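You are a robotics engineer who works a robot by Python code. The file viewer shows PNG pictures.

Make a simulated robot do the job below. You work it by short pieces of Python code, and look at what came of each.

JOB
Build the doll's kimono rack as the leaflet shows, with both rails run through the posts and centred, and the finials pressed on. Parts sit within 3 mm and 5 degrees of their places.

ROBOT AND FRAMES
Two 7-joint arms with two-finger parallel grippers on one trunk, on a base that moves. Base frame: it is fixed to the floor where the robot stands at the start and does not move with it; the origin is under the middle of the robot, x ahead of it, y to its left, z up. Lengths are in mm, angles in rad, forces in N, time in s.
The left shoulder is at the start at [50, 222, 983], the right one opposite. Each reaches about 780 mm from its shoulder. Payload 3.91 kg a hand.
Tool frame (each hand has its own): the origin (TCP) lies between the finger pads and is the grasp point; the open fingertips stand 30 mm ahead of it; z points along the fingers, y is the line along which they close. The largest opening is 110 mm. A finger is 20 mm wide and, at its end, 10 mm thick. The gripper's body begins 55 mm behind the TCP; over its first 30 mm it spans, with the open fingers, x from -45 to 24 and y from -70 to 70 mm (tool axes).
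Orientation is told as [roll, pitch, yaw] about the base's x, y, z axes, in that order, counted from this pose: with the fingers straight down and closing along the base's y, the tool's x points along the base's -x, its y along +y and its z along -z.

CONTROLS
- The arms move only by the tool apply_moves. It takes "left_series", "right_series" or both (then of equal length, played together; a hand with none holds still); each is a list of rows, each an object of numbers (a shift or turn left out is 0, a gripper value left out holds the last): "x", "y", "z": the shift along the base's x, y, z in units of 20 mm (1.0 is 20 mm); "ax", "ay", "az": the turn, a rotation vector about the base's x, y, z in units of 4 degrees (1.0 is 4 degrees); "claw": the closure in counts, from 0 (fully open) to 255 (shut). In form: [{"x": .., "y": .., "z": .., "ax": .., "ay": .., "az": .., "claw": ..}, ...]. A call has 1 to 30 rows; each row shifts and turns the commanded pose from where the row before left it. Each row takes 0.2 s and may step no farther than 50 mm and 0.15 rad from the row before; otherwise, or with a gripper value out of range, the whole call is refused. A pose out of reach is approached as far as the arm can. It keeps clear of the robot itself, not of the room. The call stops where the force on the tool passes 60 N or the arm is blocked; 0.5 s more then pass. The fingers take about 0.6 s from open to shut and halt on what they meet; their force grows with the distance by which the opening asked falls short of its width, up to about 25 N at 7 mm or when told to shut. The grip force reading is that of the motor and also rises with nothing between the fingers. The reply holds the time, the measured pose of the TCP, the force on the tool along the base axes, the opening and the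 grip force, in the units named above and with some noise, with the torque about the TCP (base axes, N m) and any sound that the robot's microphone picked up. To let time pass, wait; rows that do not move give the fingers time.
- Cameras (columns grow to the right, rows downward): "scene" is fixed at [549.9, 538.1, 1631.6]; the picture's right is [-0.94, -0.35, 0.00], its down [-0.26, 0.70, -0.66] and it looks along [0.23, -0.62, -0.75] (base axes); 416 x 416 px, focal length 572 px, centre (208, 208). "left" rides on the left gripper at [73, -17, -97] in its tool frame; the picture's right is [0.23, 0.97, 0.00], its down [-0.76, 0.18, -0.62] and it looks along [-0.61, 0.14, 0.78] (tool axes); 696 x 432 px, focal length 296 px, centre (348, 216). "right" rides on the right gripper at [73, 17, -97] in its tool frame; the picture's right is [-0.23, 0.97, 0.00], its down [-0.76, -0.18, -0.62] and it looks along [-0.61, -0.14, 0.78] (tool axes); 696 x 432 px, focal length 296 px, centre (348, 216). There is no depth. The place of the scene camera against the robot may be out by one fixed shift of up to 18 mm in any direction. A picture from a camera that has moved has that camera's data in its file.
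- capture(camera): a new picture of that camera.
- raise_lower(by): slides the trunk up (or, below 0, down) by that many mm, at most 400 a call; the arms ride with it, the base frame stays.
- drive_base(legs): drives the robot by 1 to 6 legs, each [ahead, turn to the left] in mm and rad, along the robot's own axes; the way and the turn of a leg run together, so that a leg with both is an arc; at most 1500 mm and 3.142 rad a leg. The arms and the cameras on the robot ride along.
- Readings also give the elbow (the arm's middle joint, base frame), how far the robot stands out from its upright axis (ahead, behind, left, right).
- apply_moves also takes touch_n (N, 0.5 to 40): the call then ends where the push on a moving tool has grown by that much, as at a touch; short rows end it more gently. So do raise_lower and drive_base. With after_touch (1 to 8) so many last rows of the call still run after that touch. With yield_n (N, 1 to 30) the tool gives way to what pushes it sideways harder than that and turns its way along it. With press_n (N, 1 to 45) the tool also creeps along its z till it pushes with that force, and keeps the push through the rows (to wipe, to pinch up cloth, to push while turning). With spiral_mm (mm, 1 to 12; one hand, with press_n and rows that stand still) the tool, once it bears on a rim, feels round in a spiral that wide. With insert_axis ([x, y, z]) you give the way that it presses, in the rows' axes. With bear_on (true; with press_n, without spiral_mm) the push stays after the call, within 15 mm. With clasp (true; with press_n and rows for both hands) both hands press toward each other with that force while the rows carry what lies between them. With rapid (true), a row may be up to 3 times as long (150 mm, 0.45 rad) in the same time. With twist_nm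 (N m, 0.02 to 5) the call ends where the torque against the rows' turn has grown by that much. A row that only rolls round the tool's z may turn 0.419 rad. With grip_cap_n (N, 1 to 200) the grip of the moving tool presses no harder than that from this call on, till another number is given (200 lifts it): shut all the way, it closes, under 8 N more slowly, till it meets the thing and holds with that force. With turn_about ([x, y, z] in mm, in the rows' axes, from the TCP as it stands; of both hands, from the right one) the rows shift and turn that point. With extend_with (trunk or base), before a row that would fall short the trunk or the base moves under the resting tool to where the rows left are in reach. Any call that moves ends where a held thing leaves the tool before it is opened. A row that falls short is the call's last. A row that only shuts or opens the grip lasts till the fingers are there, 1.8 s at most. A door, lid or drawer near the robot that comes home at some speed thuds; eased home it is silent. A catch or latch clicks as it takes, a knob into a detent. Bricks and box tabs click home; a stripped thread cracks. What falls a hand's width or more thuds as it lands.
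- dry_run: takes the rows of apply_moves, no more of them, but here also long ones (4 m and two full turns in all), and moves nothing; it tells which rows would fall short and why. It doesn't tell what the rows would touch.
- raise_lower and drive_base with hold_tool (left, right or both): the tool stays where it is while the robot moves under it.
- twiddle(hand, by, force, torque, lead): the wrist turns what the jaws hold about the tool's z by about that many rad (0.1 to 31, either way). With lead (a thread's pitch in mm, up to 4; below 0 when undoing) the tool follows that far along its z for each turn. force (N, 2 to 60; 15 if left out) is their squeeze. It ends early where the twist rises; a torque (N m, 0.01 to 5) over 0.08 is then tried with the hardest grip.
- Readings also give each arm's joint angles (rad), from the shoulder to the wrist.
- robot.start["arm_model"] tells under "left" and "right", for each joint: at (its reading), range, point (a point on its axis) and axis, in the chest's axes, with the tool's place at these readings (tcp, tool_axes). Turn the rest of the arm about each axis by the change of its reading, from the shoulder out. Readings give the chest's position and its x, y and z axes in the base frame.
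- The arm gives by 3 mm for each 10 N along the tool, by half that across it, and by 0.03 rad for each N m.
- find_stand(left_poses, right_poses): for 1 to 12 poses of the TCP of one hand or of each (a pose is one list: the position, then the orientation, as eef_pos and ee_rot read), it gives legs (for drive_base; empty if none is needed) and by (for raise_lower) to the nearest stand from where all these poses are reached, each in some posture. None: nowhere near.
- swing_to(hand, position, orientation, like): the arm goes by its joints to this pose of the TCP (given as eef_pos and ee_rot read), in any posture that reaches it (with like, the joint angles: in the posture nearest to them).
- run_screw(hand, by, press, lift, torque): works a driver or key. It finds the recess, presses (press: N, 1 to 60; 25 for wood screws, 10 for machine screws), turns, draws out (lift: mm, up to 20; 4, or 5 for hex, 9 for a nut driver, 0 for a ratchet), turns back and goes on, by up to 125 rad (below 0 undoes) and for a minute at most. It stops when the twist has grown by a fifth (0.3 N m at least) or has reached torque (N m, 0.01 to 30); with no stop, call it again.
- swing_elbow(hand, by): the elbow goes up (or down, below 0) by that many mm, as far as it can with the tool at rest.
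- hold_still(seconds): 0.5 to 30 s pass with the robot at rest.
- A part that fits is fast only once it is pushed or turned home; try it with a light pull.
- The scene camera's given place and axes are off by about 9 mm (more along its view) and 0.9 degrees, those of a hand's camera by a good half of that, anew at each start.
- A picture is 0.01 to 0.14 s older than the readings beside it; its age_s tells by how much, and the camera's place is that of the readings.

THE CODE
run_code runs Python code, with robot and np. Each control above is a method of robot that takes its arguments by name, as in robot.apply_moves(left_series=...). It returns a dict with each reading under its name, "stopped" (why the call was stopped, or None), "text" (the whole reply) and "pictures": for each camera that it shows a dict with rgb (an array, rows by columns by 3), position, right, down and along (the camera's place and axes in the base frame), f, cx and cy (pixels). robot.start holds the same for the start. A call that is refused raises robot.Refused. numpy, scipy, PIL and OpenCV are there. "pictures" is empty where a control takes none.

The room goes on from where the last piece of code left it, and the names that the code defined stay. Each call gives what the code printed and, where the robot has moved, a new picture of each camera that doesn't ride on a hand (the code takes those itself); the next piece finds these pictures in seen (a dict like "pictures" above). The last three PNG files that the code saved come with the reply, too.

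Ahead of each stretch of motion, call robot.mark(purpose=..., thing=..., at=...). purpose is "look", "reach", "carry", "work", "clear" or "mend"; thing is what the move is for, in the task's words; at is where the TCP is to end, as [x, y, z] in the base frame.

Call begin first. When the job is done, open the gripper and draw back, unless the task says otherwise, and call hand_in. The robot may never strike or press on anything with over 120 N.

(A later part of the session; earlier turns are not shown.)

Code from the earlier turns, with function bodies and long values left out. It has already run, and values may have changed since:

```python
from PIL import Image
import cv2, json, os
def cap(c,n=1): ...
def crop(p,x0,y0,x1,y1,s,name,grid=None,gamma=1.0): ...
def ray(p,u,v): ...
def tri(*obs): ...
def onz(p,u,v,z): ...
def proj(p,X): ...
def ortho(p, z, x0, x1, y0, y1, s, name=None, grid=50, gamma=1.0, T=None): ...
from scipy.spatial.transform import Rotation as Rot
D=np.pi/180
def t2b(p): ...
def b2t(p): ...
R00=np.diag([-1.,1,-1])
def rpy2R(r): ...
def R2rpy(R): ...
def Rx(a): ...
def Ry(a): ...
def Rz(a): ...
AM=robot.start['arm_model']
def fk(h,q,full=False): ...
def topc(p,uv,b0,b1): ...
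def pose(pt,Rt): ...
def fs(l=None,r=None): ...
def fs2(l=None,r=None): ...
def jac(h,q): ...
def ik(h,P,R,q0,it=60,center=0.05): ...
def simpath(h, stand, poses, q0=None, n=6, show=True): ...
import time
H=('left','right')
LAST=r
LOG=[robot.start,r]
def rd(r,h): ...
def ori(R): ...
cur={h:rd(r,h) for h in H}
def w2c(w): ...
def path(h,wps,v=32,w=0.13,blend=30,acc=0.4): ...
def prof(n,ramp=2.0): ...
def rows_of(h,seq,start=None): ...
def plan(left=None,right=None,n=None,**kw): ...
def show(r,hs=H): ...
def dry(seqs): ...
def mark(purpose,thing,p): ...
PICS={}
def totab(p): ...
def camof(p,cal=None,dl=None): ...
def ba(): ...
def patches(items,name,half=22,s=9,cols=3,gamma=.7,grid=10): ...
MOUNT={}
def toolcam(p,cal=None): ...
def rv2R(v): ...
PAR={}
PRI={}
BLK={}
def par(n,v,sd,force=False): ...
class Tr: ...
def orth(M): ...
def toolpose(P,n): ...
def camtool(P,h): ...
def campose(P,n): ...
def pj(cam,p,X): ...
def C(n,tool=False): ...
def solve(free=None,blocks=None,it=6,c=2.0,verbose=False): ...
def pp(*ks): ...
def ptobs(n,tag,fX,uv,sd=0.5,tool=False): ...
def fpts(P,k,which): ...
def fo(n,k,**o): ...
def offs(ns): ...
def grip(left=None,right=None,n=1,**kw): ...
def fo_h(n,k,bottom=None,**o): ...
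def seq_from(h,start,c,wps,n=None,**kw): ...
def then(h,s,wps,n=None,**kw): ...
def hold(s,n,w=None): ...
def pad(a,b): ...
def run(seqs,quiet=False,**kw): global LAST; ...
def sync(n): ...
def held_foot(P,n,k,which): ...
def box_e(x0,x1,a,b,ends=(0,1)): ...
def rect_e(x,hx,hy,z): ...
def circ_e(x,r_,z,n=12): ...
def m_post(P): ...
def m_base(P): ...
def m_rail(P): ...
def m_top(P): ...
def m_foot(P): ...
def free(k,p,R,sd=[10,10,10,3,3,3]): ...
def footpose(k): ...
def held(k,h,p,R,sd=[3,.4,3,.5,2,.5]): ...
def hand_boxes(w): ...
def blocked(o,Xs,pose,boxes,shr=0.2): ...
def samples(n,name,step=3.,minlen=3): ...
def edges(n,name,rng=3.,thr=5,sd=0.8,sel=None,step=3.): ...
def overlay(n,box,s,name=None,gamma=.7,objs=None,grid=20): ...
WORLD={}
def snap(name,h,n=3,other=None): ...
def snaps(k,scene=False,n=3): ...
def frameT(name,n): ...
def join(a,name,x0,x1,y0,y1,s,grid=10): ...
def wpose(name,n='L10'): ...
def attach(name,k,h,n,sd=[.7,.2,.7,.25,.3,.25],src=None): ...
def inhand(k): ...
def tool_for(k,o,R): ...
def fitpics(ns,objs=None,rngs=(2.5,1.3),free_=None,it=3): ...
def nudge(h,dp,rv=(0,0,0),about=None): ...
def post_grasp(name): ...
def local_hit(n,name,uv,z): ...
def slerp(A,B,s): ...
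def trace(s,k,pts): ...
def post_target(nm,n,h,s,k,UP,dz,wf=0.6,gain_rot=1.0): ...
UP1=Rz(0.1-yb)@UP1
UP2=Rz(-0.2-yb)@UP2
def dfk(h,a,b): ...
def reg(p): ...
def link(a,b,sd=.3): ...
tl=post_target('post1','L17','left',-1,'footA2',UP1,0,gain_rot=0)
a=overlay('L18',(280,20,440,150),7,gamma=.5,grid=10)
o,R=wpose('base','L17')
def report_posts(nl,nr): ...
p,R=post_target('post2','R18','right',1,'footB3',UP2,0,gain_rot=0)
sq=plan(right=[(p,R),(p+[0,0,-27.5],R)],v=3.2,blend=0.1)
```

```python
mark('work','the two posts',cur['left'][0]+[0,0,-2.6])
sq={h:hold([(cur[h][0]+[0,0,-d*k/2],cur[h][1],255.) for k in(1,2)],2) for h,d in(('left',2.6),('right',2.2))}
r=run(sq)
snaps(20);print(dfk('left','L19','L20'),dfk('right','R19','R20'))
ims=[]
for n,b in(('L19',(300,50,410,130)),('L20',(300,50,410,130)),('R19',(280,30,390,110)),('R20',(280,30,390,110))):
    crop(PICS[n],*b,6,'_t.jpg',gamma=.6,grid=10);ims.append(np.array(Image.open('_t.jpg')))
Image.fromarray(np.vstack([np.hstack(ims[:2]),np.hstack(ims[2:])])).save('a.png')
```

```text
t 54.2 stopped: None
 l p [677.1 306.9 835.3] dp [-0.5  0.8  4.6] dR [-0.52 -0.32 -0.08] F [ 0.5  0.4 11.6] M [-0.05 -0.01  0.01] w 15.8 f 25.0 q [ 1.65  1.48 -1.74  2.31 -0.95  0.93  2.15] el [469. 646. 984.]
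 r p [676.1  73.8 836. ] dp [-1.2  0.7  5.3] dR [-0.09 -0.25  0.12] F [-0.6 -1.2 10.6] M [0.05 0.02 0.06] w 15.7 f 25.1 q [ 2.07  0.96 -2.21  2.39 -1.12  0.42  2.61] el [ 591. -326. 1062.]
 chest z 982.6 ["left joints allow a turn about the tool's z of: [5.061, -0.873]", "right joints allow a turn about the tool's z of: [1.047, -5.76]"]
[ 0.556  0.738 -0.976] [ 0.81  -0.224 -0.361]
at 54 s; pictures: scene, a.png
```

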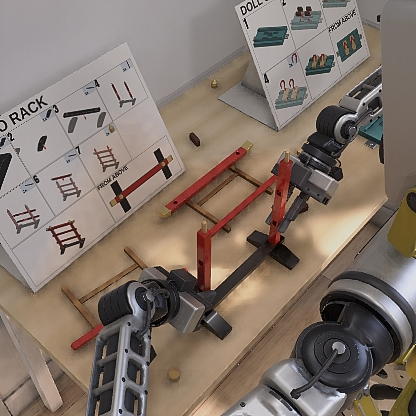

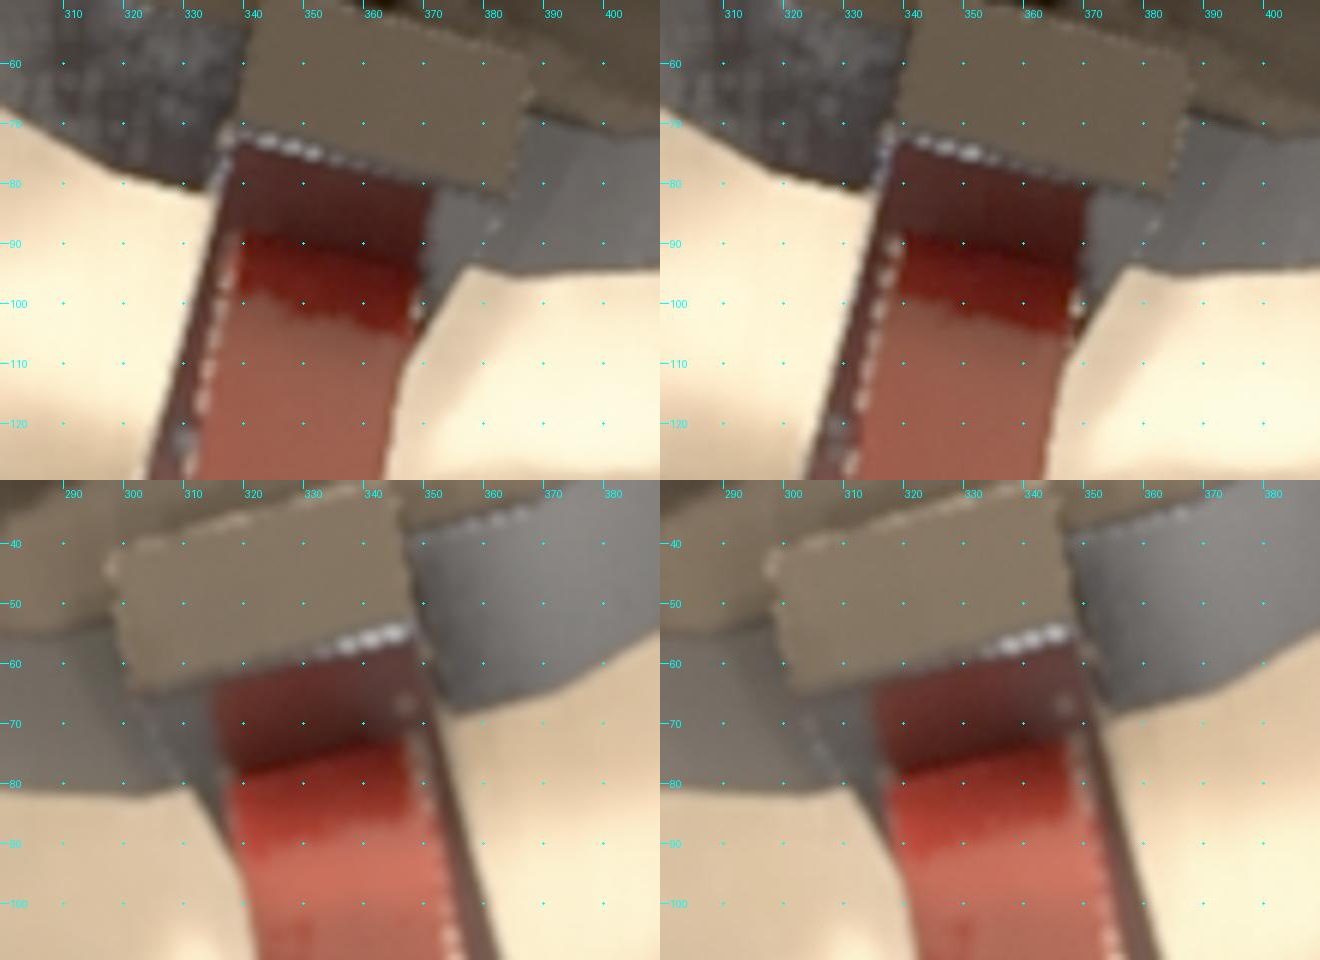

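```python
for n in('L19','R19','L20','R20'): pass
link('L18','L19',.1);link('R18','R19');link('L19','L20');link('R19','R20')
o,R=wpose('base','L18');WORLD['base']=(m_base,free('base4',o,R,[.5,.5,.2,.05,.05,.25]))
par('footB4',PAR['footB3'].copy(),[.5,.5,.5]);WORLD['footB']=(m_foot,footpose('footB4'))
for n in('L19','R19','L20','R20','L18'): PICS[n]['world']=dict(WORLD) if n!='L18' else PICS[n]['world']
fitpics(['L19','R19','L20','R20'],rngs=(1.8,1.3));report_posts('L19','R19');report_posts('L20','R20');pp('base4','footA3','footB4','f1')
def tool_hit(n,uv,x):
    c,d=ray(C(n,tool=True),*uv);return c+d*(x-c[0])/d[0]
for uv in((65,327),(20,372),(0,392),(563,383),(590,430)): print(uv,tool_hit('L0',uv,22.3).round(1))
BE=57
st=(373,130,983,0)
ql=simpath('left',st,[('back',(677,350,875),Rx(-48)@Rz(-90)),('roll',(730,440,865),Rx(-52)@Rz(180)),('rail',(798,488,767),Rz(-8)@Rx(-BE)@Rz(90)),('up',(780,556,835),Ry(-30)@Rx(-BE)@Rz(90)),('pre',(664,556,831),Ry(-90)@Rx(-BE)@Rz(90)),('mid',(664,440,831),Ry(-90)@Rx(-BE)@Rz(90)),('end',(664,330,831),Ry(-90)@Rx(-BE)@Rz(90)),('off',(660,370,880),Ry(-60)@Rx(-70)@Rz(90)),('hold',(677,295,946),Rx(-85)@Rz(90))],q0=LAST['left_joint angles'])
qr=simpath('right',st,[('back',(677,30,875),Rx(48)@Rz(90)),('roll',(730,-40,865),Rx(52)@Rz(180)),('rail',(787,-86,767),Rx(BE)@Rz(-90)),('up',(770,-176,880),Ry(-30)@Rx(BE)@Rz(-90)),('pre',(664,-176,911),Ry(-90)@Rx(BE)@Rz(-90)),('mid',(664,-60,911),Ry(-90)@Rx(BE)@Rz(-90)),('end',(664,50,911),Ry(-90)@Rx(BE)@Rz(-90))],q0=LAST['right_joint angles'])
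```

```text
post1 tip [677.23 289.15 746.15] hole-tip [ 0.5   0.59 25.54] foot-tip [0.4  0.34] tilt [-0.22 -0.06 -0.2 ]
post2 tip [675.78  89.69 746.31] hole-tip [ 0.82  0.05 24.85] foot-tip [0.03 0.24] tilt [-0.05  0.1   0.02]
post1 tip [677.34 289.36 746.02] hole-tip [ 0.39  0.38 25.67] foot-tip [0.3  0.13] tilt [-0.45 -0.15 -0.18]
post2 tip [676.06  89.89 746.2 ] hole-tip [ 0.54 -0.14 24.95] foot-tip [-0.25  0.04] tilt [ 0.18 -0.02  0.01]
base4 [677.14 189.76 765.71  -0.    -0.01  -0.1 ] +- [0.15 0.23 0.13 0.05 0.05 0.05]
footA3 [677.64 289.49  -0.  ] +- [0.17 0.24 0.15]
footB4 [675.81  89.93  -0.08] +- [0.19 0.26 0.19]
f1 [637.99 406.95 764.21] +- [0.34 0.71 1.09]
(65, 327) [ 22.3 -53.  -75.4]
(20, 372) [ 22.3 -54.2 -83.5]
(0, 392) [ 22.3 -54.6 -86.5]
(563, 383) [ 22.3  53.3 -75.4]
(590, 430) [ 22.3  53.8 -84.8]
l back         err   0.0 0.000 way   0.0 q [ 1.23  1.59 -1.16  2.24 -0.81  1.14  2.08] marg 0.27 elbow [436. 650. 987.]
l roll         err   0.0 0.000 way   0.0 q [ 1.05  1.55 -1.05  1.83 -0.69  1.36  0.18] marg 0.65 elbow [448. 649. 980.]
l rail         err   0.0 0.000 way   0.0 q [ 1.06  1.19 -1.22  1.2  -0.72  1.6  -1.81] marg 0.41 elbow [538. 622. 926.]
l up           err   0.0 0.000 way   0.0 q [ 0.82  1.53 -0.98  1.38 -0.47  1.36 -2.25] marg 0.64 elbow [451. 649. 972.]
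l pre          err   0.0 0.000 way   2.4 q [ 2.57  2.42 -2.27  1.7  -0.68  1.51 -2.98] marg 0.02 elbow [319. 561. 796.]
l mid          err   0.0 0.000 way   0.0 q [ 2.42  2.52 -2.4   2.12 -0.75  1.16 -2.97] marg 0.04 elbow [281. 537. 797.]
l end          err  38.0 0.137 way  65.5 q [ 2.37  2.48 -2.55  2.42 -0.92  0.77 -2.94] marg 0.02 elbow [276. 545. 809.]
l off          err   0.0 0.000 way  36.6 q [ 1.88  1.98 -2.08  2.3  -0.39  0.9  -2.62] marg 0.21 elbow [329. 632. 943.]
l hold         err   0.0 0.000 way   0.0 q [ 1.19  1.58 -1.27  2.26 -0.11  0.89 -1.58] marg 0.26 elbow [441. 650. 982.]
r back         err   0.0 0.000 way   0.0 q [ 1.68  1.23 -1.61  2.38 -1.08  0.84  2.56] marg 0.14 elbow [ 541. -366.  995.]
r roll         err   0.0 0.000 way   0.0 q [ 1.21  1.32 -1.17  2.12 -0.92  1.05  0.61] marg 0.40 elbow [ 511. -376.  958.]
r rail         err   0.0 0.000 way   0.0 q [ 0.84  1.19 -1.02  1.73 -0.87  1.11 -1.38] marg 0.78 elbow [ 525. -361.  905.]
r up           err   0.0 0.000 way   0.0 q [ 0.75  1.61 -0.82  1.86 -0.53  1.03 -1.95] marg 0.66 elbow [ 436. -390.  990.]
r pre          err   0.0 0.000 way   0.0 q [ 2.36  2.39 -2.19  2.25 -0.63  1.06 -2.77] marg 0.17 elbow [ 285. -307.  829.]
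r mid          err  39.9 0.089 way  57.7 q [ 2.31  2.27 -2.44  2.49 -0.85  0.59 -2.69] marg 0.02 elbow [ 298. -328.  849.]
r end          err 130.1 0.276 way 185.2 q [ 1.08  1.54 -1.56  2.49 -0.96 -0.31 -2.62] marg 0.02 elbow [ 450. -389.  969.]
at 54 s; pictures: none, as the robot has not moved
```

```python
def fastfk_setup():
    global AX,PT
    AX={h:np.array([np.array(a)/np.linalg.norm(a) for a in AM[h]['axis']]) for h in H};PT={h:np.array(AM[h]['point']) for h in H}
fastfk_setup()
def fk(h,q,full=False):
    m=AM[h];R=np.eye(3);t=np.zeros(3);pts=[];axs=[]
    for i in range(7):
        a=AX[h][i];p=PT[h][i];pts.append(R@p+t);axs.append(R@a)
        Ri=cv2.Rodrigues(a*(q[i]-m['at'][i]))[0];t=R@(p-Ri@p)+t;R=R@Ri
    P=R@np.array(m['tcp'])+t;RR=R@np.array(m['tool_axes']).T
    return (P,RR,pts,axs) if full else (P,RR)
def jac(h,q):
    P,R,pts,axs=fk(h,q,True);axs=np.array(axs);J=np.vstack([np.cross(axs,P-np.array(pts)).T/200,axs.T]);return P,R,J,pts
def ik(h,P,R,q0,it=60,center=0.05):
    rg=np.array(AM[h]['range']);mid=rg.mean(1);hw=(rg[:,1]-rg[:,0])/2;q=np.array(q0,float)
    for k in range(it):
        p,r_,J,_=jac(h,q);e=np.r_[(P-p)/200,cv2.Rodrigues(R@r_.T)[0].ravel()]
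        Ji=J.T@np.linalg.inv(J@J.T+1e-3*np.eye(6));dq=Ji@e
        if k<it-5: dq+=(np.eye(7)-Ji@J)@(-center*4*((q-mid)/hw)**5)
        dq*=min(1,0.3/max(1e-9,np.abs(dq).max()));q=np.clip(q+dq,rg[:,0]+.02,rg[:,1]-.02)
    p,r_,J,pts=jac(h,q)
    return q,np.linalg.norm(P-p),np.linalg.norm(cv2.Rodrigues(R@r_.T)[0]),pts[3]
def evalpath(h,stand,poses,q0,n=4):
    Rc=Rz(stand[3]);c=np.array(stand[:3],float);q=np.array(q0);rg=np.array(AM[h]['range']);out=[]
    p0=Rc.T@(np.array(poses[0][0],float)-c);r0=Rc.T@poses[0][1]@R00;q,e,er,el=ik(h,p0,r0,q,it=50);we=e+200*er;mg=np.minimum(q-rg[:,0],rg[:,1]-q).min();out.append(q)
    for p,R in poses[1:]:
        p1=Rc.T@(np.array(p,float)-c);r1=Rc.T@R@R00;rv=Rot.from_matrix(r1@r0.T).as_rotvec()
        for s in np.linspace(0,1,n+1)[1:]:
            q,e,er,el=ik(h,p0+s*(p1-p0),Rot.from_rotvec(s*rv).as_matrix()@r0,q,it=14);we=max(we,e+200*er);mg=min(mg,np.minimum(q-rg[:,0],rg[:,1]-q).min())
        p0,r0=p1,r1;out.append(q)
    return we,mg,out
def railposes(h,be,side,z):
    sg=1 if h=='left' else -1
    G=Rx(-sg*be)@Rz(sg*90 if side=='in' else -sg*90);hh=30*np.cos(be*D)+10*np.sin(be*D)-11.5;fr=30*np.sin(be*D)+10*np.cos(be*D)
    e0=(798,488) if h=='left' else (787,-86);vp=190+sg*108
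    return [((e0[0],e0[1],754+hh),Rz(-8 if sg>0 else 0)@G),((740,vp+sg*250,z),Ry(-45)@G),((677-hh,vp+sg*258,z),Ry(-90)@G),((677-hh,vp+sg*140,z),Ry(-90)@G),((677-hh,vp+sg*(fr-12),z),Ry(-90)@G)]
t0=time.time();res=[]
for h,z in(('left',831),('left',911),('right',831),('right',911)):
  for side in('in','out'):
    best=[]
    for be in((20,40,57) if side=='in' else (20,40)):
      for u in(373,300):
        for zc in(983,1110,1220):
            q0=[1.2,1.2,-1.3,1.5,-1,1.4,-1.5 if side=='in' else 1.6]
            we,mg,qs=evalpath(h,(u,130,zc,0),railposes(h,be,side,z),q0);best.append((round(mg,2) if we<3 else -round(we),be,u,zc))
    print(h,z,side,sorted(best,reverse=True)[:9])
print(time.time()-t0)
```

```text
left 831 in [(-31, 57, 300, 1110), (-56, 20, 300, 983), (-87, 57, 373, 983), (-96, 40, 300, 1220), (-108, 40, 373, 1220), (-115, 57, 373, 1220), (-130, 57, 300, 1220), (-133, 20, 300, 1220), (-140, 40, 373, 983)]
left 831 out [(np.float64(0.68), 40, 373, 1220), (np.float64(0.52), 20, 300, 1220), (np.float64(0.44), 40, 300, 1110), (np.float64(0.36), 20, 373, 1220), (np.float64(0.34), 20, 300, 1110), (np.float64(0.33), 40, 373, 1110), (np.float64(0.07), 40, 300, 983), (-29, 40, 300, 1220), (-69, 40, 373, 983)]
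left 911 in [(-40, 40, 300, 1220), (-46, 57, 373, 1220), (-64, 57, 373, 983), (-70, 57, 300, 983), (-70, 40, 300, 983), (-75, 57, 300, 1220), (-128, 57, 373, 1110), (-154, 40, 373, 1110), (-161, 20, 300, 1110)]
left 911 out [(np.float64(0.44), 40, 373, 1220), (np.float64(0.44), 20, 300, 1220), (np.float64(0.19), 40, 300, 1110), (np.float64(0.05), 40, 373, 1110), (-29, 40, 300, 1220), (-35, 20, 373, 1220), (-70, 40, 300, 983), (-171, 20, 373, 1110), (-205, 20, 300, 983)]
right 831 in [(np.float64(0.4), 20, 300, 1220), (np.float64(0.23), 20, 373, 1220), (-14, 57, 300, 1110), (-20, 40, 300, 1110), (-33, 57, 373, 1110), (-48, 20, 300, 1110), (-93, 57, 300, 1220), (-109, 57, 373, 1220), (-121, 40, 300, 1220)]
right 831 out [(np.float64(0.69), 40, 300, 1220), (np.float64(0.51), 20, 300, 1220), (np.float64(0.5), 40, 373, 1220), (np.float64(0.42), 20, 373, 1220), (np.float64(0.4), 40, 300, 1110), (np.float64(0.27), 40, 373, 1110), (np.float64(0.13), 20, 300, 1110), (-3, 40, 300, 983), (-115, 40, 373, 983)]
right 911 in [(np.float64(0.15), 57, 300, 1110), (np.float64(0.15), 20, 300, 1220), (-33, 57, 300, 1220), (-38, 20, 373, 1110), (-52, 40, 300, 1220), (-56, 57, 373, 1220), (-117, 40, 300, 983), (-176, 20, 300, 1110), (-189, 57, 373, 983)]
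right 911 out [(np.float64(0.51), 40, 300, 1220), (np.float64(0.4), 40, 373, 1220), (np.float64(0.37), 20, 300, 1220), (np.float64(0.14), 40, 300, 1110), (-14, 40, 373, 1110), (-39, 20, 373, 1110), (-118, 40, 300, 983), (-124, 20, 300, 1110), (-238, 20, 373, 1220)]
7.079145669937134
at 54 s; pictures: none, as the robot has not moved
```

```python
for zc in(1150,1210):
  for be in(35,42):
    print('--- trunk',zc,'beta',be)
    st=(373,130,zc,0)
    rp=railposes('left',be,'out',831)
    ql=simpath('left',st,[('hold',(677,306,836),Rx(-48)@Rz(-90))]+[(n,*p) for n,p in zip(('pick','up','pre','mid','end'),rp)]+[('hold2',(677,306,916),Rx(-48)@Rz(-90))],q0=LAST['left_joint angles'])
    rp=railposes('right',be,'out',911)
    qr=simpath('right',st,[('hold',(677,73,836),Rx(48)@Rz(90))]+[(n,*p) for n,p in zip(('pick','up','pre','mid','end'),rp)],q0=LAST['right_joint angles'])
```

```text
--- trunk 1150 beta 35
l hold         err   0.0 0.000 way   0.0 q [ 0.69  1.3  -1.29  2.09 -1.2   0.7   1.88] marg 0.43 elbow [ 489.  634. 1078.]
l pick         err   0.0 0.000 way   0.0 q [ 0.86  1.06 -1.25  1.17 -1.12  1.26  1.29] marg 0.75 elbow [ 550.  602. 1048.]
l up           err   0.0 0.000 way   0.0 q [ 0.22  1.63 -1.04  1.67  0.08  0.57 -0.07] marg 0.85 elbow [ 433.  650. 1152.]
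l pre          err   0.0 0.000 way   0.0 q [-0.09  1.5  -1.21  1.51  0.92  1.35 -1.42] marg 0.66 elbow [ 426.  648. 1109.]
l mid          err   0.0 0.000 way   0.0 q [-0.13  1.43 -1.16  1.86  1.01  1.1  -1.77] marg 0.65 elbow [ 423.  645. 1091.]
l end          err   0.0 0.000 way   0.0 q [-0.27  1.15 -0.96  2.06  1.1   0.78 -2.16] marg 0.45 elbow [ 397.  617. 1014.]
l hold2        err   0.0 0.000 way 580.7 q [-0.94  1.89  0.42  2.24  2.39 -0.54 -1.41] marg 0.21 elbow [ 515.  632. 1194.]
r hold         err   0.0 0.000 way   0.0 q [ 0.49  0.9  -1.05  2.14 -1.8   0.85  2.45] marg 0.37 elbow [ 526. -314.  979.]
r pick         err   0.0 0.000 way   0.0 q [ 0.75  0.99 -1.18  1.59 -1.41  0.99  1.89] marg 0.92 elbow [ 551. -330. 1024.]
r up           err   0.0 0.000 way   0.0 q [ 0.58  1.72 -1.18  2.18 -0.65  0.19  0.79] marg 0.33 elbow [ 414. -389. 1177.]
r pre          err   0.0 0.000 way   0.0 q [ 0.17  1.7  -1.43  2.14  1.1   1.09 -1.79] marg 0.38 elbow [ 423. -390. 1168.]
r mid          err   0.0 0.000 way   0.0 q [-0.09  1.42 -1.14  2.35  1.36  0.85 -2.31] marg 0.16 elbow [ 426. -383. 1086.]
r end          err   0.0 0.000 way   0.0 q [ 0.32  0.95 -1.57  2.37  1.79  0.92 -2.97] marg 0.04 elbow [ 483. -322.  970.]
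--- trunk 1150 beta 42
l hold         err   0.0 0.000 way   0.0 q [ 0.69  1.3  -1.29  2.09 -1.2   0.7   1.88] marg 0.43 elbow [ 489.  634. 1078.]
l pick         err   0.0 0.000 way   0.0 q [ 0.85  1.01 -1.26  1.04 -0.98  1.33  1.17] marg 0.68 elbow [ 557.  595. 1041.]
l up           err   0.0 0.000 way   0.0 q [ 0.18  1.57 -0.97  1.55  0.    0.75 -0.  ] marg 0.96 elbow [ 437.  650. 1135.]
l pre          err   0.0 0.000 way   0.0 q [-0.09  1.47 -1.15  1.42  0.76  1.37 -1.3 ] marg 0.64 elbow [ 427.  647. 1102.]
l mid          err   0.0 0.000 way   0.0 q [-0.11  1.44 -1.13  1.8   0.85  1.09 -1.62] marg 0.71 elbow [ 425.  645. 1092.]
l end          err   0.0 0.000 way   0.0 q [-0.21  1.19 -0.98  2.02  0.94  0.74 -1.96] marg 0.49 elbow [ 408.  623. 1026.]
l hold2        err   0.0 0.000 way   0.0 q [ 0.9   1.42 -1.28  2.24  2.01 -0.81 -1.11] marg 0.27 elbow [ 477.  643. 1114.]
r hold         err   0.0 0.000 way   0.0 q [ 0.49  0.9  -1.05  2.14 -1.8   0.85  2.45] marg 0.37 elbow [ 526. -314.  979.]
r pick         err   0.0 0.000 way   0.0 q [ 0.7   0.98 -1.15  1.53 -1.24  0.97  1.72] marg 0.99 elbow [ 545. -330. 1018.]
r up           err   0.0 0.000 way   0.0 q [ 0.42  1.71 -1.04  2.09 -0.21  0.35  0.36] marg 0.42 elbow [ 423. -389. 1176.]
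r pre          err   0.0 0.000 way   0.0 q [ 0.15  1.7  -1.36  2.07  0.95  1.07 -1.64] marg 0.44 elbow [ 424. -390. 1170.]
r mid          err   0.0 0.000 way   0.0 q [-0.05  1.46 -1.13  2.31  1.2   0.78 -2.11] marg 0.20 elbow [ 429. -386. 1098.]
r end          err   0.0 0.000 way   0.0 q [ 0.14  1.01 -1.31  2.36  1.71  0.65 -2.86] marg 0.14 elbow [ 452. -334.  977.]
--- trunk 1210 beta 35
l hold         err   0.0 0.000 way   0.0 q [ 0.57  1.19 -1.3   1.93 -1.2   0.65  1.73] marg 0.58 elbow [ 497.  622. 1106.]
l pick         err   0.0 0.000 way   0.0 q [ 0.78  0.92 -1.24  0.95 -1.12  1.22  1.15] marg 0.78 elbow [ 565.  577. 1075.]
l up           err   0.0 0.000 way   0.0 q [-0.04  1.43 -0.78  1.5  -0.05  0.58 -0.07] marg 1.01 elbow [ 435.  645. 1154.]
l pre          err   0.0 0.000 way   0.0 q [-0.23  1.25 -0.96  1.25  0.74  1.32 -1.32] marg 0.68 elbow [ 409.  630. 1102.]
l mid          err   0.0 0.000 way   0.0 q [-0.21  1.22 -1.03  1.62  0.86  1.09 -1.67] marg 0.90 elbow [ 408.  626. 1092.]
l end          err   0.0 0.000 way   0.0 q [-0.32  0.96 -0.88  1.81  0.85  0.77 -1.95] marg 0.70 elbow [ 377.  587. 1031.]
l hold2        err   0.0 0.000 way   0.0 q [ 0.74  1.33 -1.29  2.13  1.95 -0.72 -1.22] marg 0.38 elbow [ 487.  637. 1148.]
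r hold         err   0.0 0.000 way   0.0 q [ 0.4   0.83 -1.08  1.98 -1.8   0.78  2.29] marg 0.53 elbow [ 515. -301. 1017.]
r pick         err   0.0 0.000 way   0.0 q [ 0.67  0.88 -1.19  1.41 -1.41  0.93  1.75] marg 1.08 elbow [ 554. -310. 1055.]
r up           err   0.0 0.000 way   0.0 q [ 0.22  1.59 -0.97  2.06 -0.17  0.14  0.2 ] marg 0.45 elbow [ 436. -390. 1203.]
r pre          err   0.0 0.000 way   0.0 q [-0.06  1.5  -1.23  1.94  1.05  1.1  -1.79] marg 0.58 elbow [ 427. -388. 1170.]
r mid          err   0.0 0.000 way   0.0 q [-0.22  1.23 -1.02  2.13  1.18  0.81 -2.19] marg 0.38 elbow [ 408. -367. 1096.]
r end          err   0.0 0.000 way   0.0 q [-0.62  0.44 -0.5   2.15  0.24  0.17 -1.79] marg 0.36 elbow [ 278. -209.  977.]
--- trunk 1210 beta 42
l hold         err   0.0 0.000 way   0.0 q [ 0.57  1.19 -1.3   1.93 -1.2   0.65  1.73] marg 0.58 elbow [ 497.  622. 1106.]
l pick         err   0.0 0.000 way   0.0 q [ 0.79  0.85 -1.24  0.77 -0.99  1.33  1.01] marg 0.68 elbow [ 576.  564. 1066.]
l up           err   0.0 0.000 way   0.0 q [ 0.03  1.36 -0.8   1.37 -0.14  0.78 -0.  ] marg 1.14 elbow [ 439.  641. 1135.]
l pre          err   0.0 0.000 way   0.0 q [-0.23  1.21 -0.86  1.16  0.54  1.36 -1.19] marg 0.65 elbow [ 409.  626. 1092.]
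l mid          err   0.0 0.000 way   0.0 q [-0.19  1.22 -1.    1.56  0.69  1.09 -1.52] marg 0.92 elbow [ 411.  626. 1092.]
l end          err   0.0 0.000 way   0.0 q [-0.24  1.01 -0.92  1.78  0.71  0.77 -1.78] marg 0.74 elbow [ 393.  595. 1040.]
l hold2        err   0.0 0.000 way   0.0 q [ 0.15  1.2  -0.6   2.13  1.78 -0.93 -1.14] marg 0.38 elbow [ 457.  626. 1096.]
r hold         err   0.0 0.000 way   0.0 q [ 0.4   0.83 -1.08  1.98 -1.8   0.78  2.29] marg 0.53 elbow [ 515. -301. 1017.]
r pick         err   0.0 0.000 way   0.0 q [ 0.62  0.87 -1.14  1.33 -1.24  0.95  1.57] marg 1.06 elbow [ 550. -307. 1047.]
r up           err   0.0 0.000 way   0.0 q [-0.01  1.56 -0.73  1.97 -0.12  0.33  0.15] marg 0.55 elbow [ 438. -390. 1194.]
r pre          err   0.0 0.000 way   0.0 q [-0.08  1.51 -1.16  1.88  0.89  1.08 -1.64] marg 0.63 elbow [ 428. -388. 1172.]
r mid          err   0.0 0.000 way   0.0 q [-0.18  1.27 -1.02  2.1   1.01  0.76 -2.  ] marg 0.42 elbow [ 415. -372. 1106.]
r end          err   0.0 0.000 way   0.0 q [-0.51  0.6  -0.57  2.14  0.34  0.19 -1.75] marg 0.37 elbow [ 315. -252.  983.]
at 54 s; pictures: none, as the robot has not moved
```

```python
mark('clear','the two posts',cur['left'][0]+[0,0,4])
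sq={h:[(cur[h][0]+[0,0,d*k/2],cur[h][1],255.) for k in(1,2)] for h,d in(('left',4.0),('right',4.2))}
r=run(sq,quiet=True)
r=grip(36,36)
def settle(name,k,n,sd=[.6,.6,.3,.5,.5,.8]):
    m,f=WORLD[name];o,R=f(PAR,n);WORLD[name]=(m,free(k,o,R,sd))
settle('post1','post1_s','L19');settle('post2','post2_s','R19')
snaps(21,scene=True)
mark('reach','the first rail',cur['left'][0])
r=robot.raise_lower(by=225,hold_tool='both');LAST=r;LOG.append(r);show(r)
snaps(22,scene=True)
overlay('L22',(200,0,500,290),4,'a.png');overlay('R22',(200,0,500,290),4,'b.png');
```

```text
t 55.4 stopped: None
 l p [677.1 306.8 835.6] dp [-0.4  0.7  0.9] dR [-0.23 -0.17 -0.25] F [-0.5 -0.4  0.1] M [0.   0.   0.03] w 35.5 f 0.0 q [ 1.65  1.48 -1.74  2.31 -0.95  0.93  2.16] el [469. 646. 984.]
 r p [676.8  73.7 836.5] dp [-0.5  0.6  1.6] dR [-0.32 -0.02  0.09] F [ 0.2  0.1 -0.5] M [-0.02  0.03 -0.02] w 35.5 f 0.0 q [ 2.08  0.96 -2.21  2.39 -1.11  0.43  2.61] el [ 591. -326. 1062.]
 chest z 980.9 ["left joints allow a turn about the tool's z of: [5.061, -0.873]", "right joints allow a turn about the tool's z of: [1.047, -5.76]"]
t 59.5 stopped: None
 l p [677.3 305.3 835.4] dp [-0.2 -0.9  0.7] dR [-0.23 -0.17 -0.25] F [-0.7 -0.1  0.1] M [0.   0.02 0.01] w 35.5 f 0.0 q [ 1.16  1.18 -2.    1.93 -0.86  0.46  1.52] el [ 538.  623. 1147.]
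 r p [676.7  73.9 835.7] dp [-0.6  0.8  0.8] dR [-0.32 -0.02  0.2 ] F [ 0.6 -0.8  0.1] M [0.   0.   0.02] w 35.5 f 0.0 q [ 1.56  0.6  -2.54  2.   -1.51 -0.13  2.59] el [ 675. -252. 1186.]
 chest z 1206.1 []
at 60 s; pictures: scene, a.png, b.png
```

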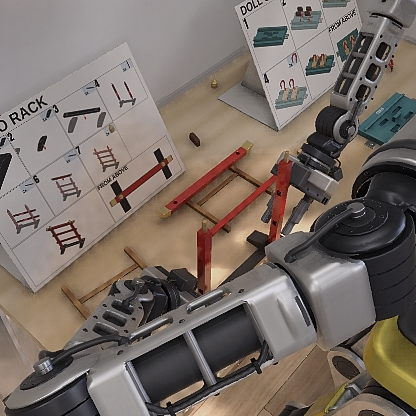

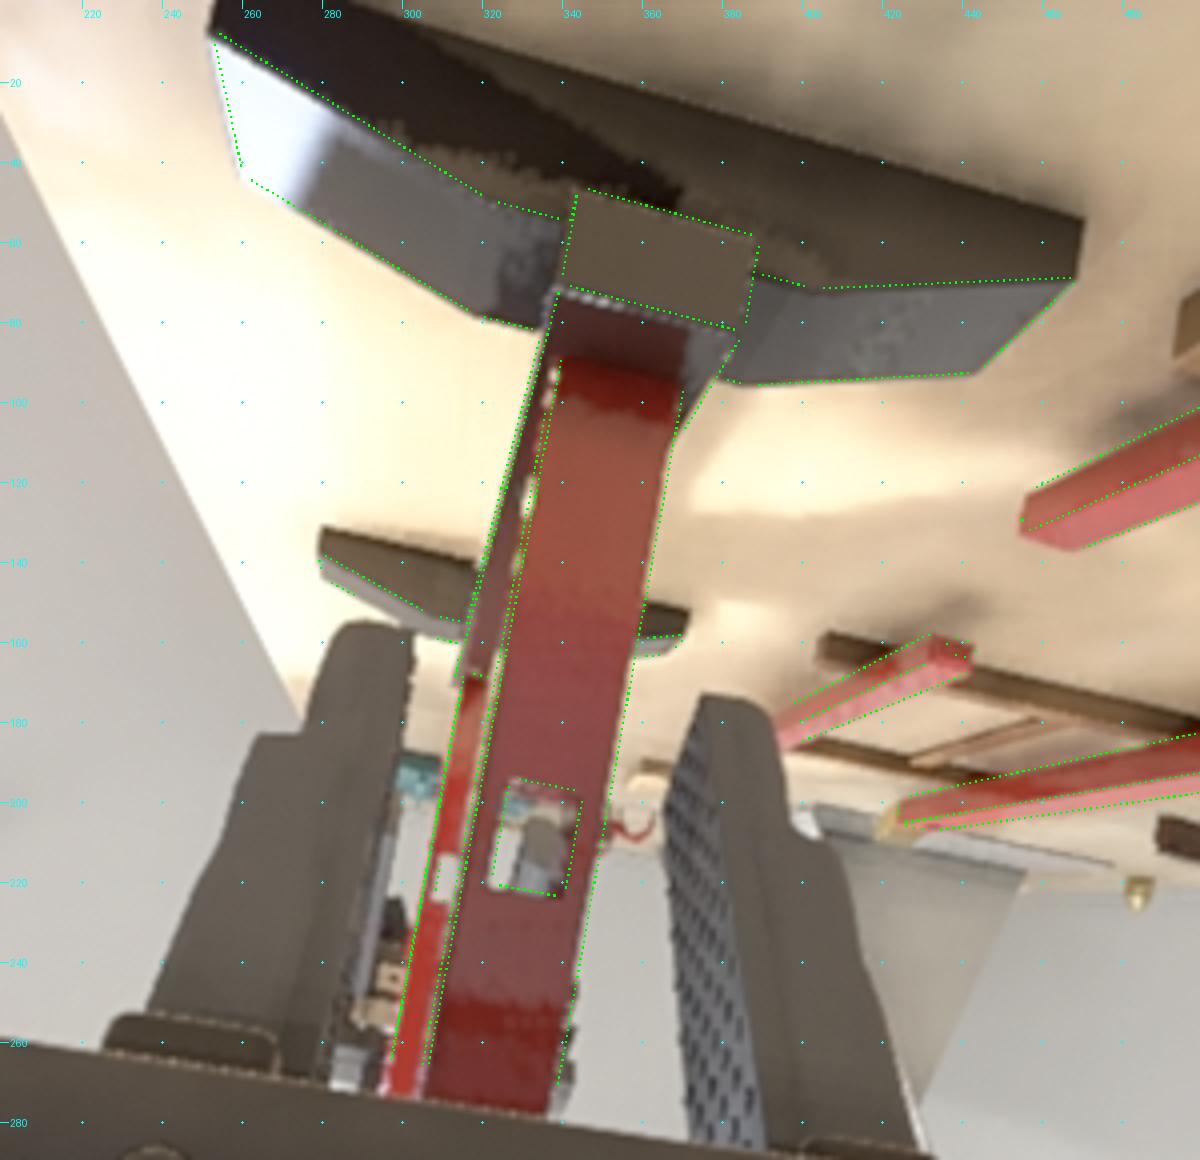

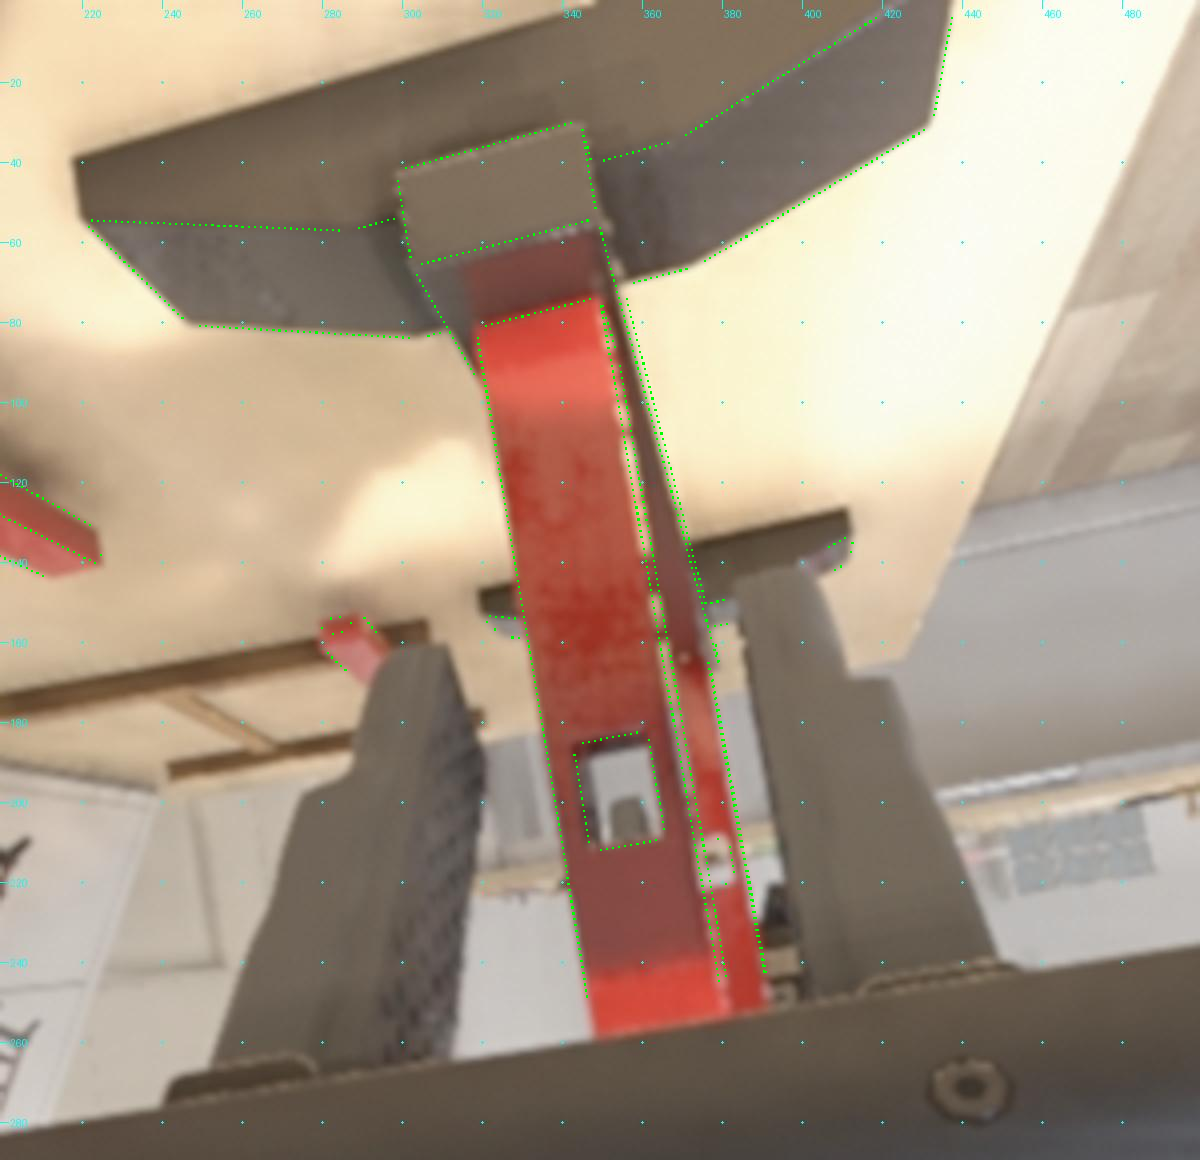

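```python
link('L20','L21');link('R20','R21')
fitpics(['L21','R21','L22','R22'],rngs=(1.8,1.3));fitpics(['S21'],objs=['post1','post2','top','footB'],rngs=(1,))
report_posts('L22','R22');pp('post1_s','post2_s','base4','rail1','rail','c_left','c_right')
BE=40
def rail_grasp(name,h,n):
    o,R=wpose(name,n);sg=1 if h=='left' else -1;ya=np.arctan2(R[1,0],R[0,0])/D+90
    g=o+R@[-sg*(PAR['rail'][0]-1),0,0];g[2]=771.4;return g,ori(Rz(ya)@Rx(-sg*BE)@Rz(-sg*90))
g,G=rail_grasp('rail1','left','L22');print(g)
sync('L22');sync('R22');p0,R0_=cur['left']
sq=plan(left=[(p0-R0_[:,2]*48,None),([730,430,860],None),(g+[0,6,32],G,32)],blend=22);dry(sq)
```

```text
post1 tip [677.37 288.97 746.11] hole-tip [ 0.37  0.85 25.55] foot-tip [0.23 0.57] tilt [-0.19  0.05  0.93]
post2 tip [675.81  89.53 746.33] hole-tip [ 0.78  0.29 24.86] foot-tip [0.02 0.33] tilt [-0.1   0.14  0.77]
post1_s [677.39 289.06 772.11   0.03   0.12   1.13] +- [0.18 0.5  0.16 0.24 0.12 0.41]
post2_s [675.87  89.58 772.33  -0.05   0.04   0.75] +- [0.17 0.31 0.15 0.22 0.1  0.41]
base4 [677.15 189.83 765.68  -0.02  -0.02  -0.1 ] +- [0.13 0.2  0.12 0.04 0.05 0.04]
rail1 [780.58 364.71 753.83   0.01  -0.05   0.1 ] +- [0.17 0.21 0.15 0.06 0.14 0.06]
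rail [124.78   5.82   3.99   2.99   1.85] +- [0.14 0.03 0.03 1.   0.1 ]
c_left [ 9.89  3.03 -8.05 -0.18 -0.13 -0.4 ] +- [0.14 0.11 0.19 0.03 0.03 0.03]
c_right [ 3.45 -0.66 -9.41  0.25 -0.32 -0.03] +- [0.14 0.11 0.19 0.03 0.03 0.03]
[797.464 487.34  771.4  ]
11 rows; dry: every row is in reach
at 60 s; pictures: scene
```

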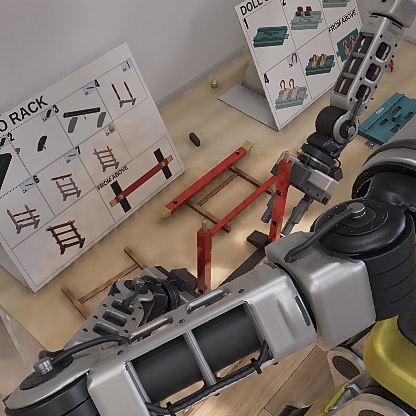

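```python
mark('reach','the first rail',g+[0,6,32])
r=run(sq)
snaps(23,scene=True)
fitpics(['L23'],objs=['rail1','base','footA','post1','top'],rngs=(2.5,1.3))
pp('rail1','d_L23');g,G=rail_grasp('rail1','left','L23');print(g)
overlay('L23',(0,0,696,300),2,'a.png');
```

```text
t 62.1 stopped: None
 l p [796.3 494.  804.5] dp [-1.1  0.7  1.1] dR [ 0.06 -0.01 -0.22] F [-0.3 -0.4  0.4] M [0.03 0.   0.  ] w 32.9 f 0.1 q [ 1.14  0.97 -1.87  0.97 -0.63  1.17  0.99] el [ 587.  589. 1126.]
 chest z 1208.0 ["left joints allow a turn about the tool's z of: [4.014, -2.269]"]
rail1 [780.53 364.58 753.89   0.06  -0.07   0.11] +- [0.15 0.2  0.14 0.06 0.14 0.05]
d_L23 [ 0.51  0.11  0.21 -0.05  0.04  0.03] +- [0.24 0.52 0.28 0.05 0.06 0.05]
[797.364 487.06  771.4  ]
at 62 s; pictures: scene, a.png
```

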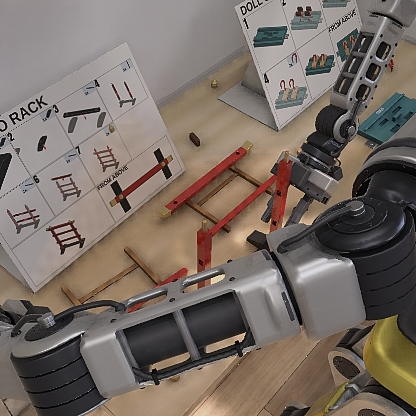

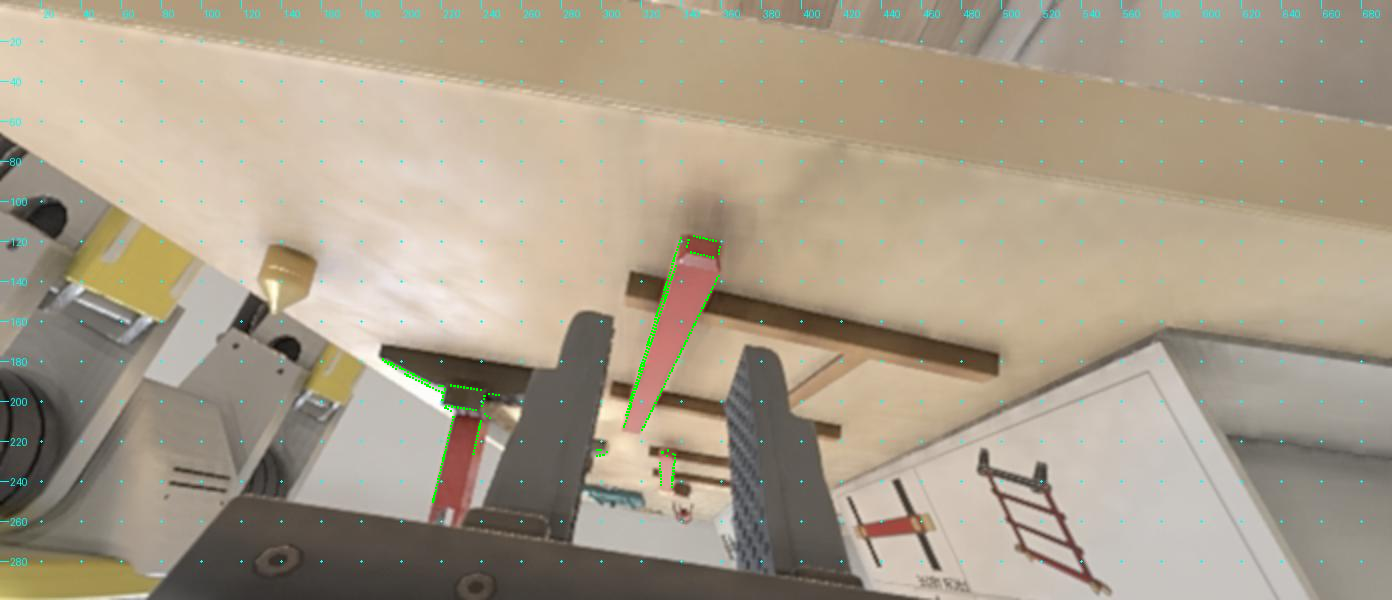

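```python
sync('L23')
mark('reach','the first rail',g)
r=run(plan(left=[(g+[0,0,12],G,30),(g,G)],v=12,blend=8),quiet=True)
r=grip(left=0)
snaps(24);link('L23','L24')
fitpics(['L24'],objs=['base','footA','post1','top','rail2'],rngs=(2,1.3),free_=['d_L24','d_L23'])
print(attach('rail1','rail1_h','left','L24',sd=[.6,.2,.6,.3,.25,.3]))
for n in('L24','R24'): PICS[n]['world']=dict(WORLD)
fitpics(['L24'],objs=['rail1'],rngs=(2,1.3),free_=['rail1_h']);pp('rail1_h')
overlay('L24',(260,120,420,290),7,'a.png');
```

```text
t 64.0 stopped: None
 l p [798.3 488.8 771.8] dp [0.9 1.7 0.4] dR [0.18 0.02 0.07] F [ 0.9 -0.2  1. ] M [ 0.01 -0.01 -0.01] w 11.1 f 25.2 q [ 1.06  0.89 -1.85  0.85 -0.59  1.15  0.94] el [ 597.  572. 1103.]
 chest z 1208.0 ["left joints allow a turn about the tool's z of: [4.014, -2.269]"]
[-83.738  -1.307  93.626]
rail1_h [-83.77  -0.01  93.63   0.05   0.06   0.05] +- [0.45 0.18 0.52 0.24 0.18 0.21]
at 64 s; pictures: scene, a.png
```

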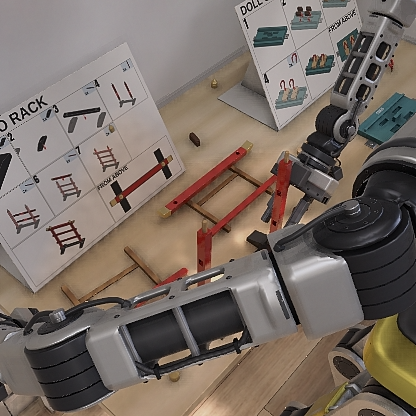

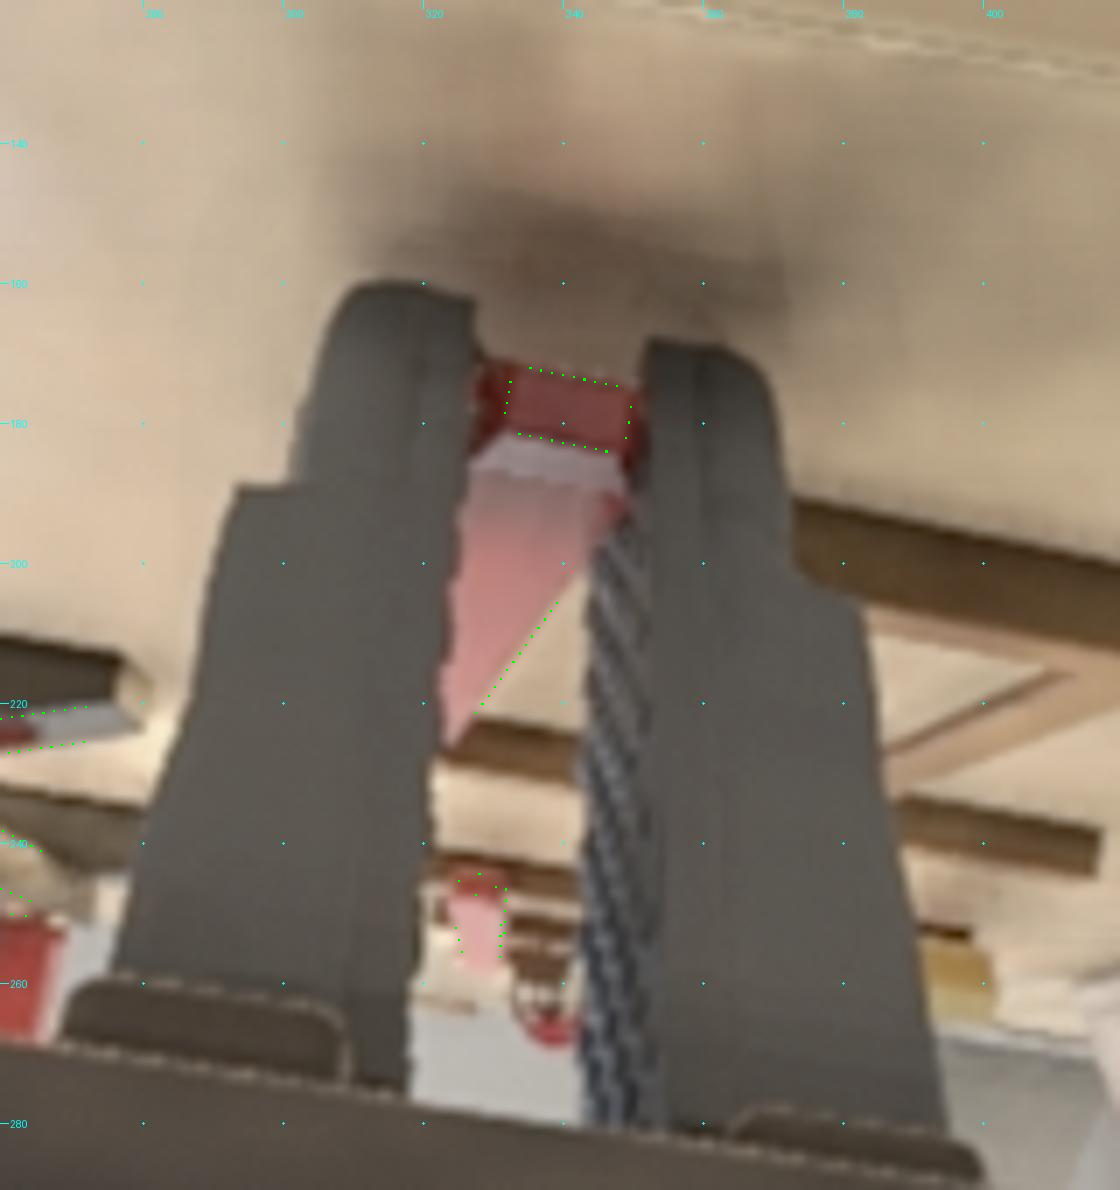

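```python
def mort(name,k,n): o,R=wpose(name,n);return o+R@[PAR['post'][3+k],0,0]
def rail_line(k,n,h):
    a,b=mort('post1',k,n),mort('post2',k,n)
    if h=='right': a,b=b,a
    d=(b-a)/np.linalg.norm(b-a);return a,b,d
def rail_tool(key,h,tip,d):
    # rail's local x runs to -v; its local z (up on the rest) turns toward the robot
    x=d if h=='left' else -d;z=np.array([-1.,0,0]);z-=x*(z@x);z/=np.linalg.norm(z);R=np.stack([x,np.cross(z,x),z],1)
    return tool_for(key,np.array(tip)-d*PAR['rail'][0],R)
a,b,d=rail_line(0,'L24','left');print(a,b,d)
tv,TV=rail_tool('rail1_h','left',a-d*24+[58,0,0],d);tp,TP=rail_tool('rail1_h','left',a-d*12,d);te,TE=rail_tool('rail1_h','left',b+d*11,d);print(tv,tp,te,TE.round(2))
for q in(a-d*24+[58,0,0],a-d*140+[58,0,0],a-d*250+[58,0,0]): print(proj(C('R24'),q))
sync('L24');p0,R0_=cur['left']
wl=[(p0+[0,3,30],None),((p0+tv)/2+[0,8,25],slerp(R0_,TV,.5)),(tv,TV)]
s=plan(left=wl,v=20,w=0.11,blend=14)['left'];print(trace(s,'rail1_h',[[125,0,0]])[:,0].round(0))
dry(dict(left=s))
dry(dict(left=then('left',s,[(tp,TP),(te,TE)],v=40)))
crop(PICS['R24'],270,140,420,270,8,'a.png',grid=10)
```

```text
[677.414 289.435 831.916] [676.006  89.683 832.127] [-0.007 -1.     0.001]
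[719.357 562.521 831.485] [661.272 550.521 831.498] [659.702 327.77  831.733] [[ 0.65 -0.    0.76]
 [ 0.76  0.   -0.65]
 [-0.    1.    0.  ]]
[335.236 223.693]
[349.303 224.615]
[357.697 225.166]
[[765. 241. 759.]
 [765. 242. 771.]
 [764. 246. 783.]
 [763. 251. 786.]
 [761. 256. 789.]
 [760. 261. 791.]
 [759. 266. 794.]
 [757. 272. 798.]
 [756. 277. 802.]
 [755. 282. 806.]
 [753. 287. 809.]
 [751. 290. 812.]
 [749. 294. 814.]
 [747. 298. 817.]
 [744. 302. 821.]
 [742. 306. 825.]
 [739. 310. 828.]
 [736. 312. 831.]
 [736. 313. 832.]]
19 rows; dry: every row is in reach
29 rows; dry: every row is in reach
at 64 s; pictures: scene, a.png
```

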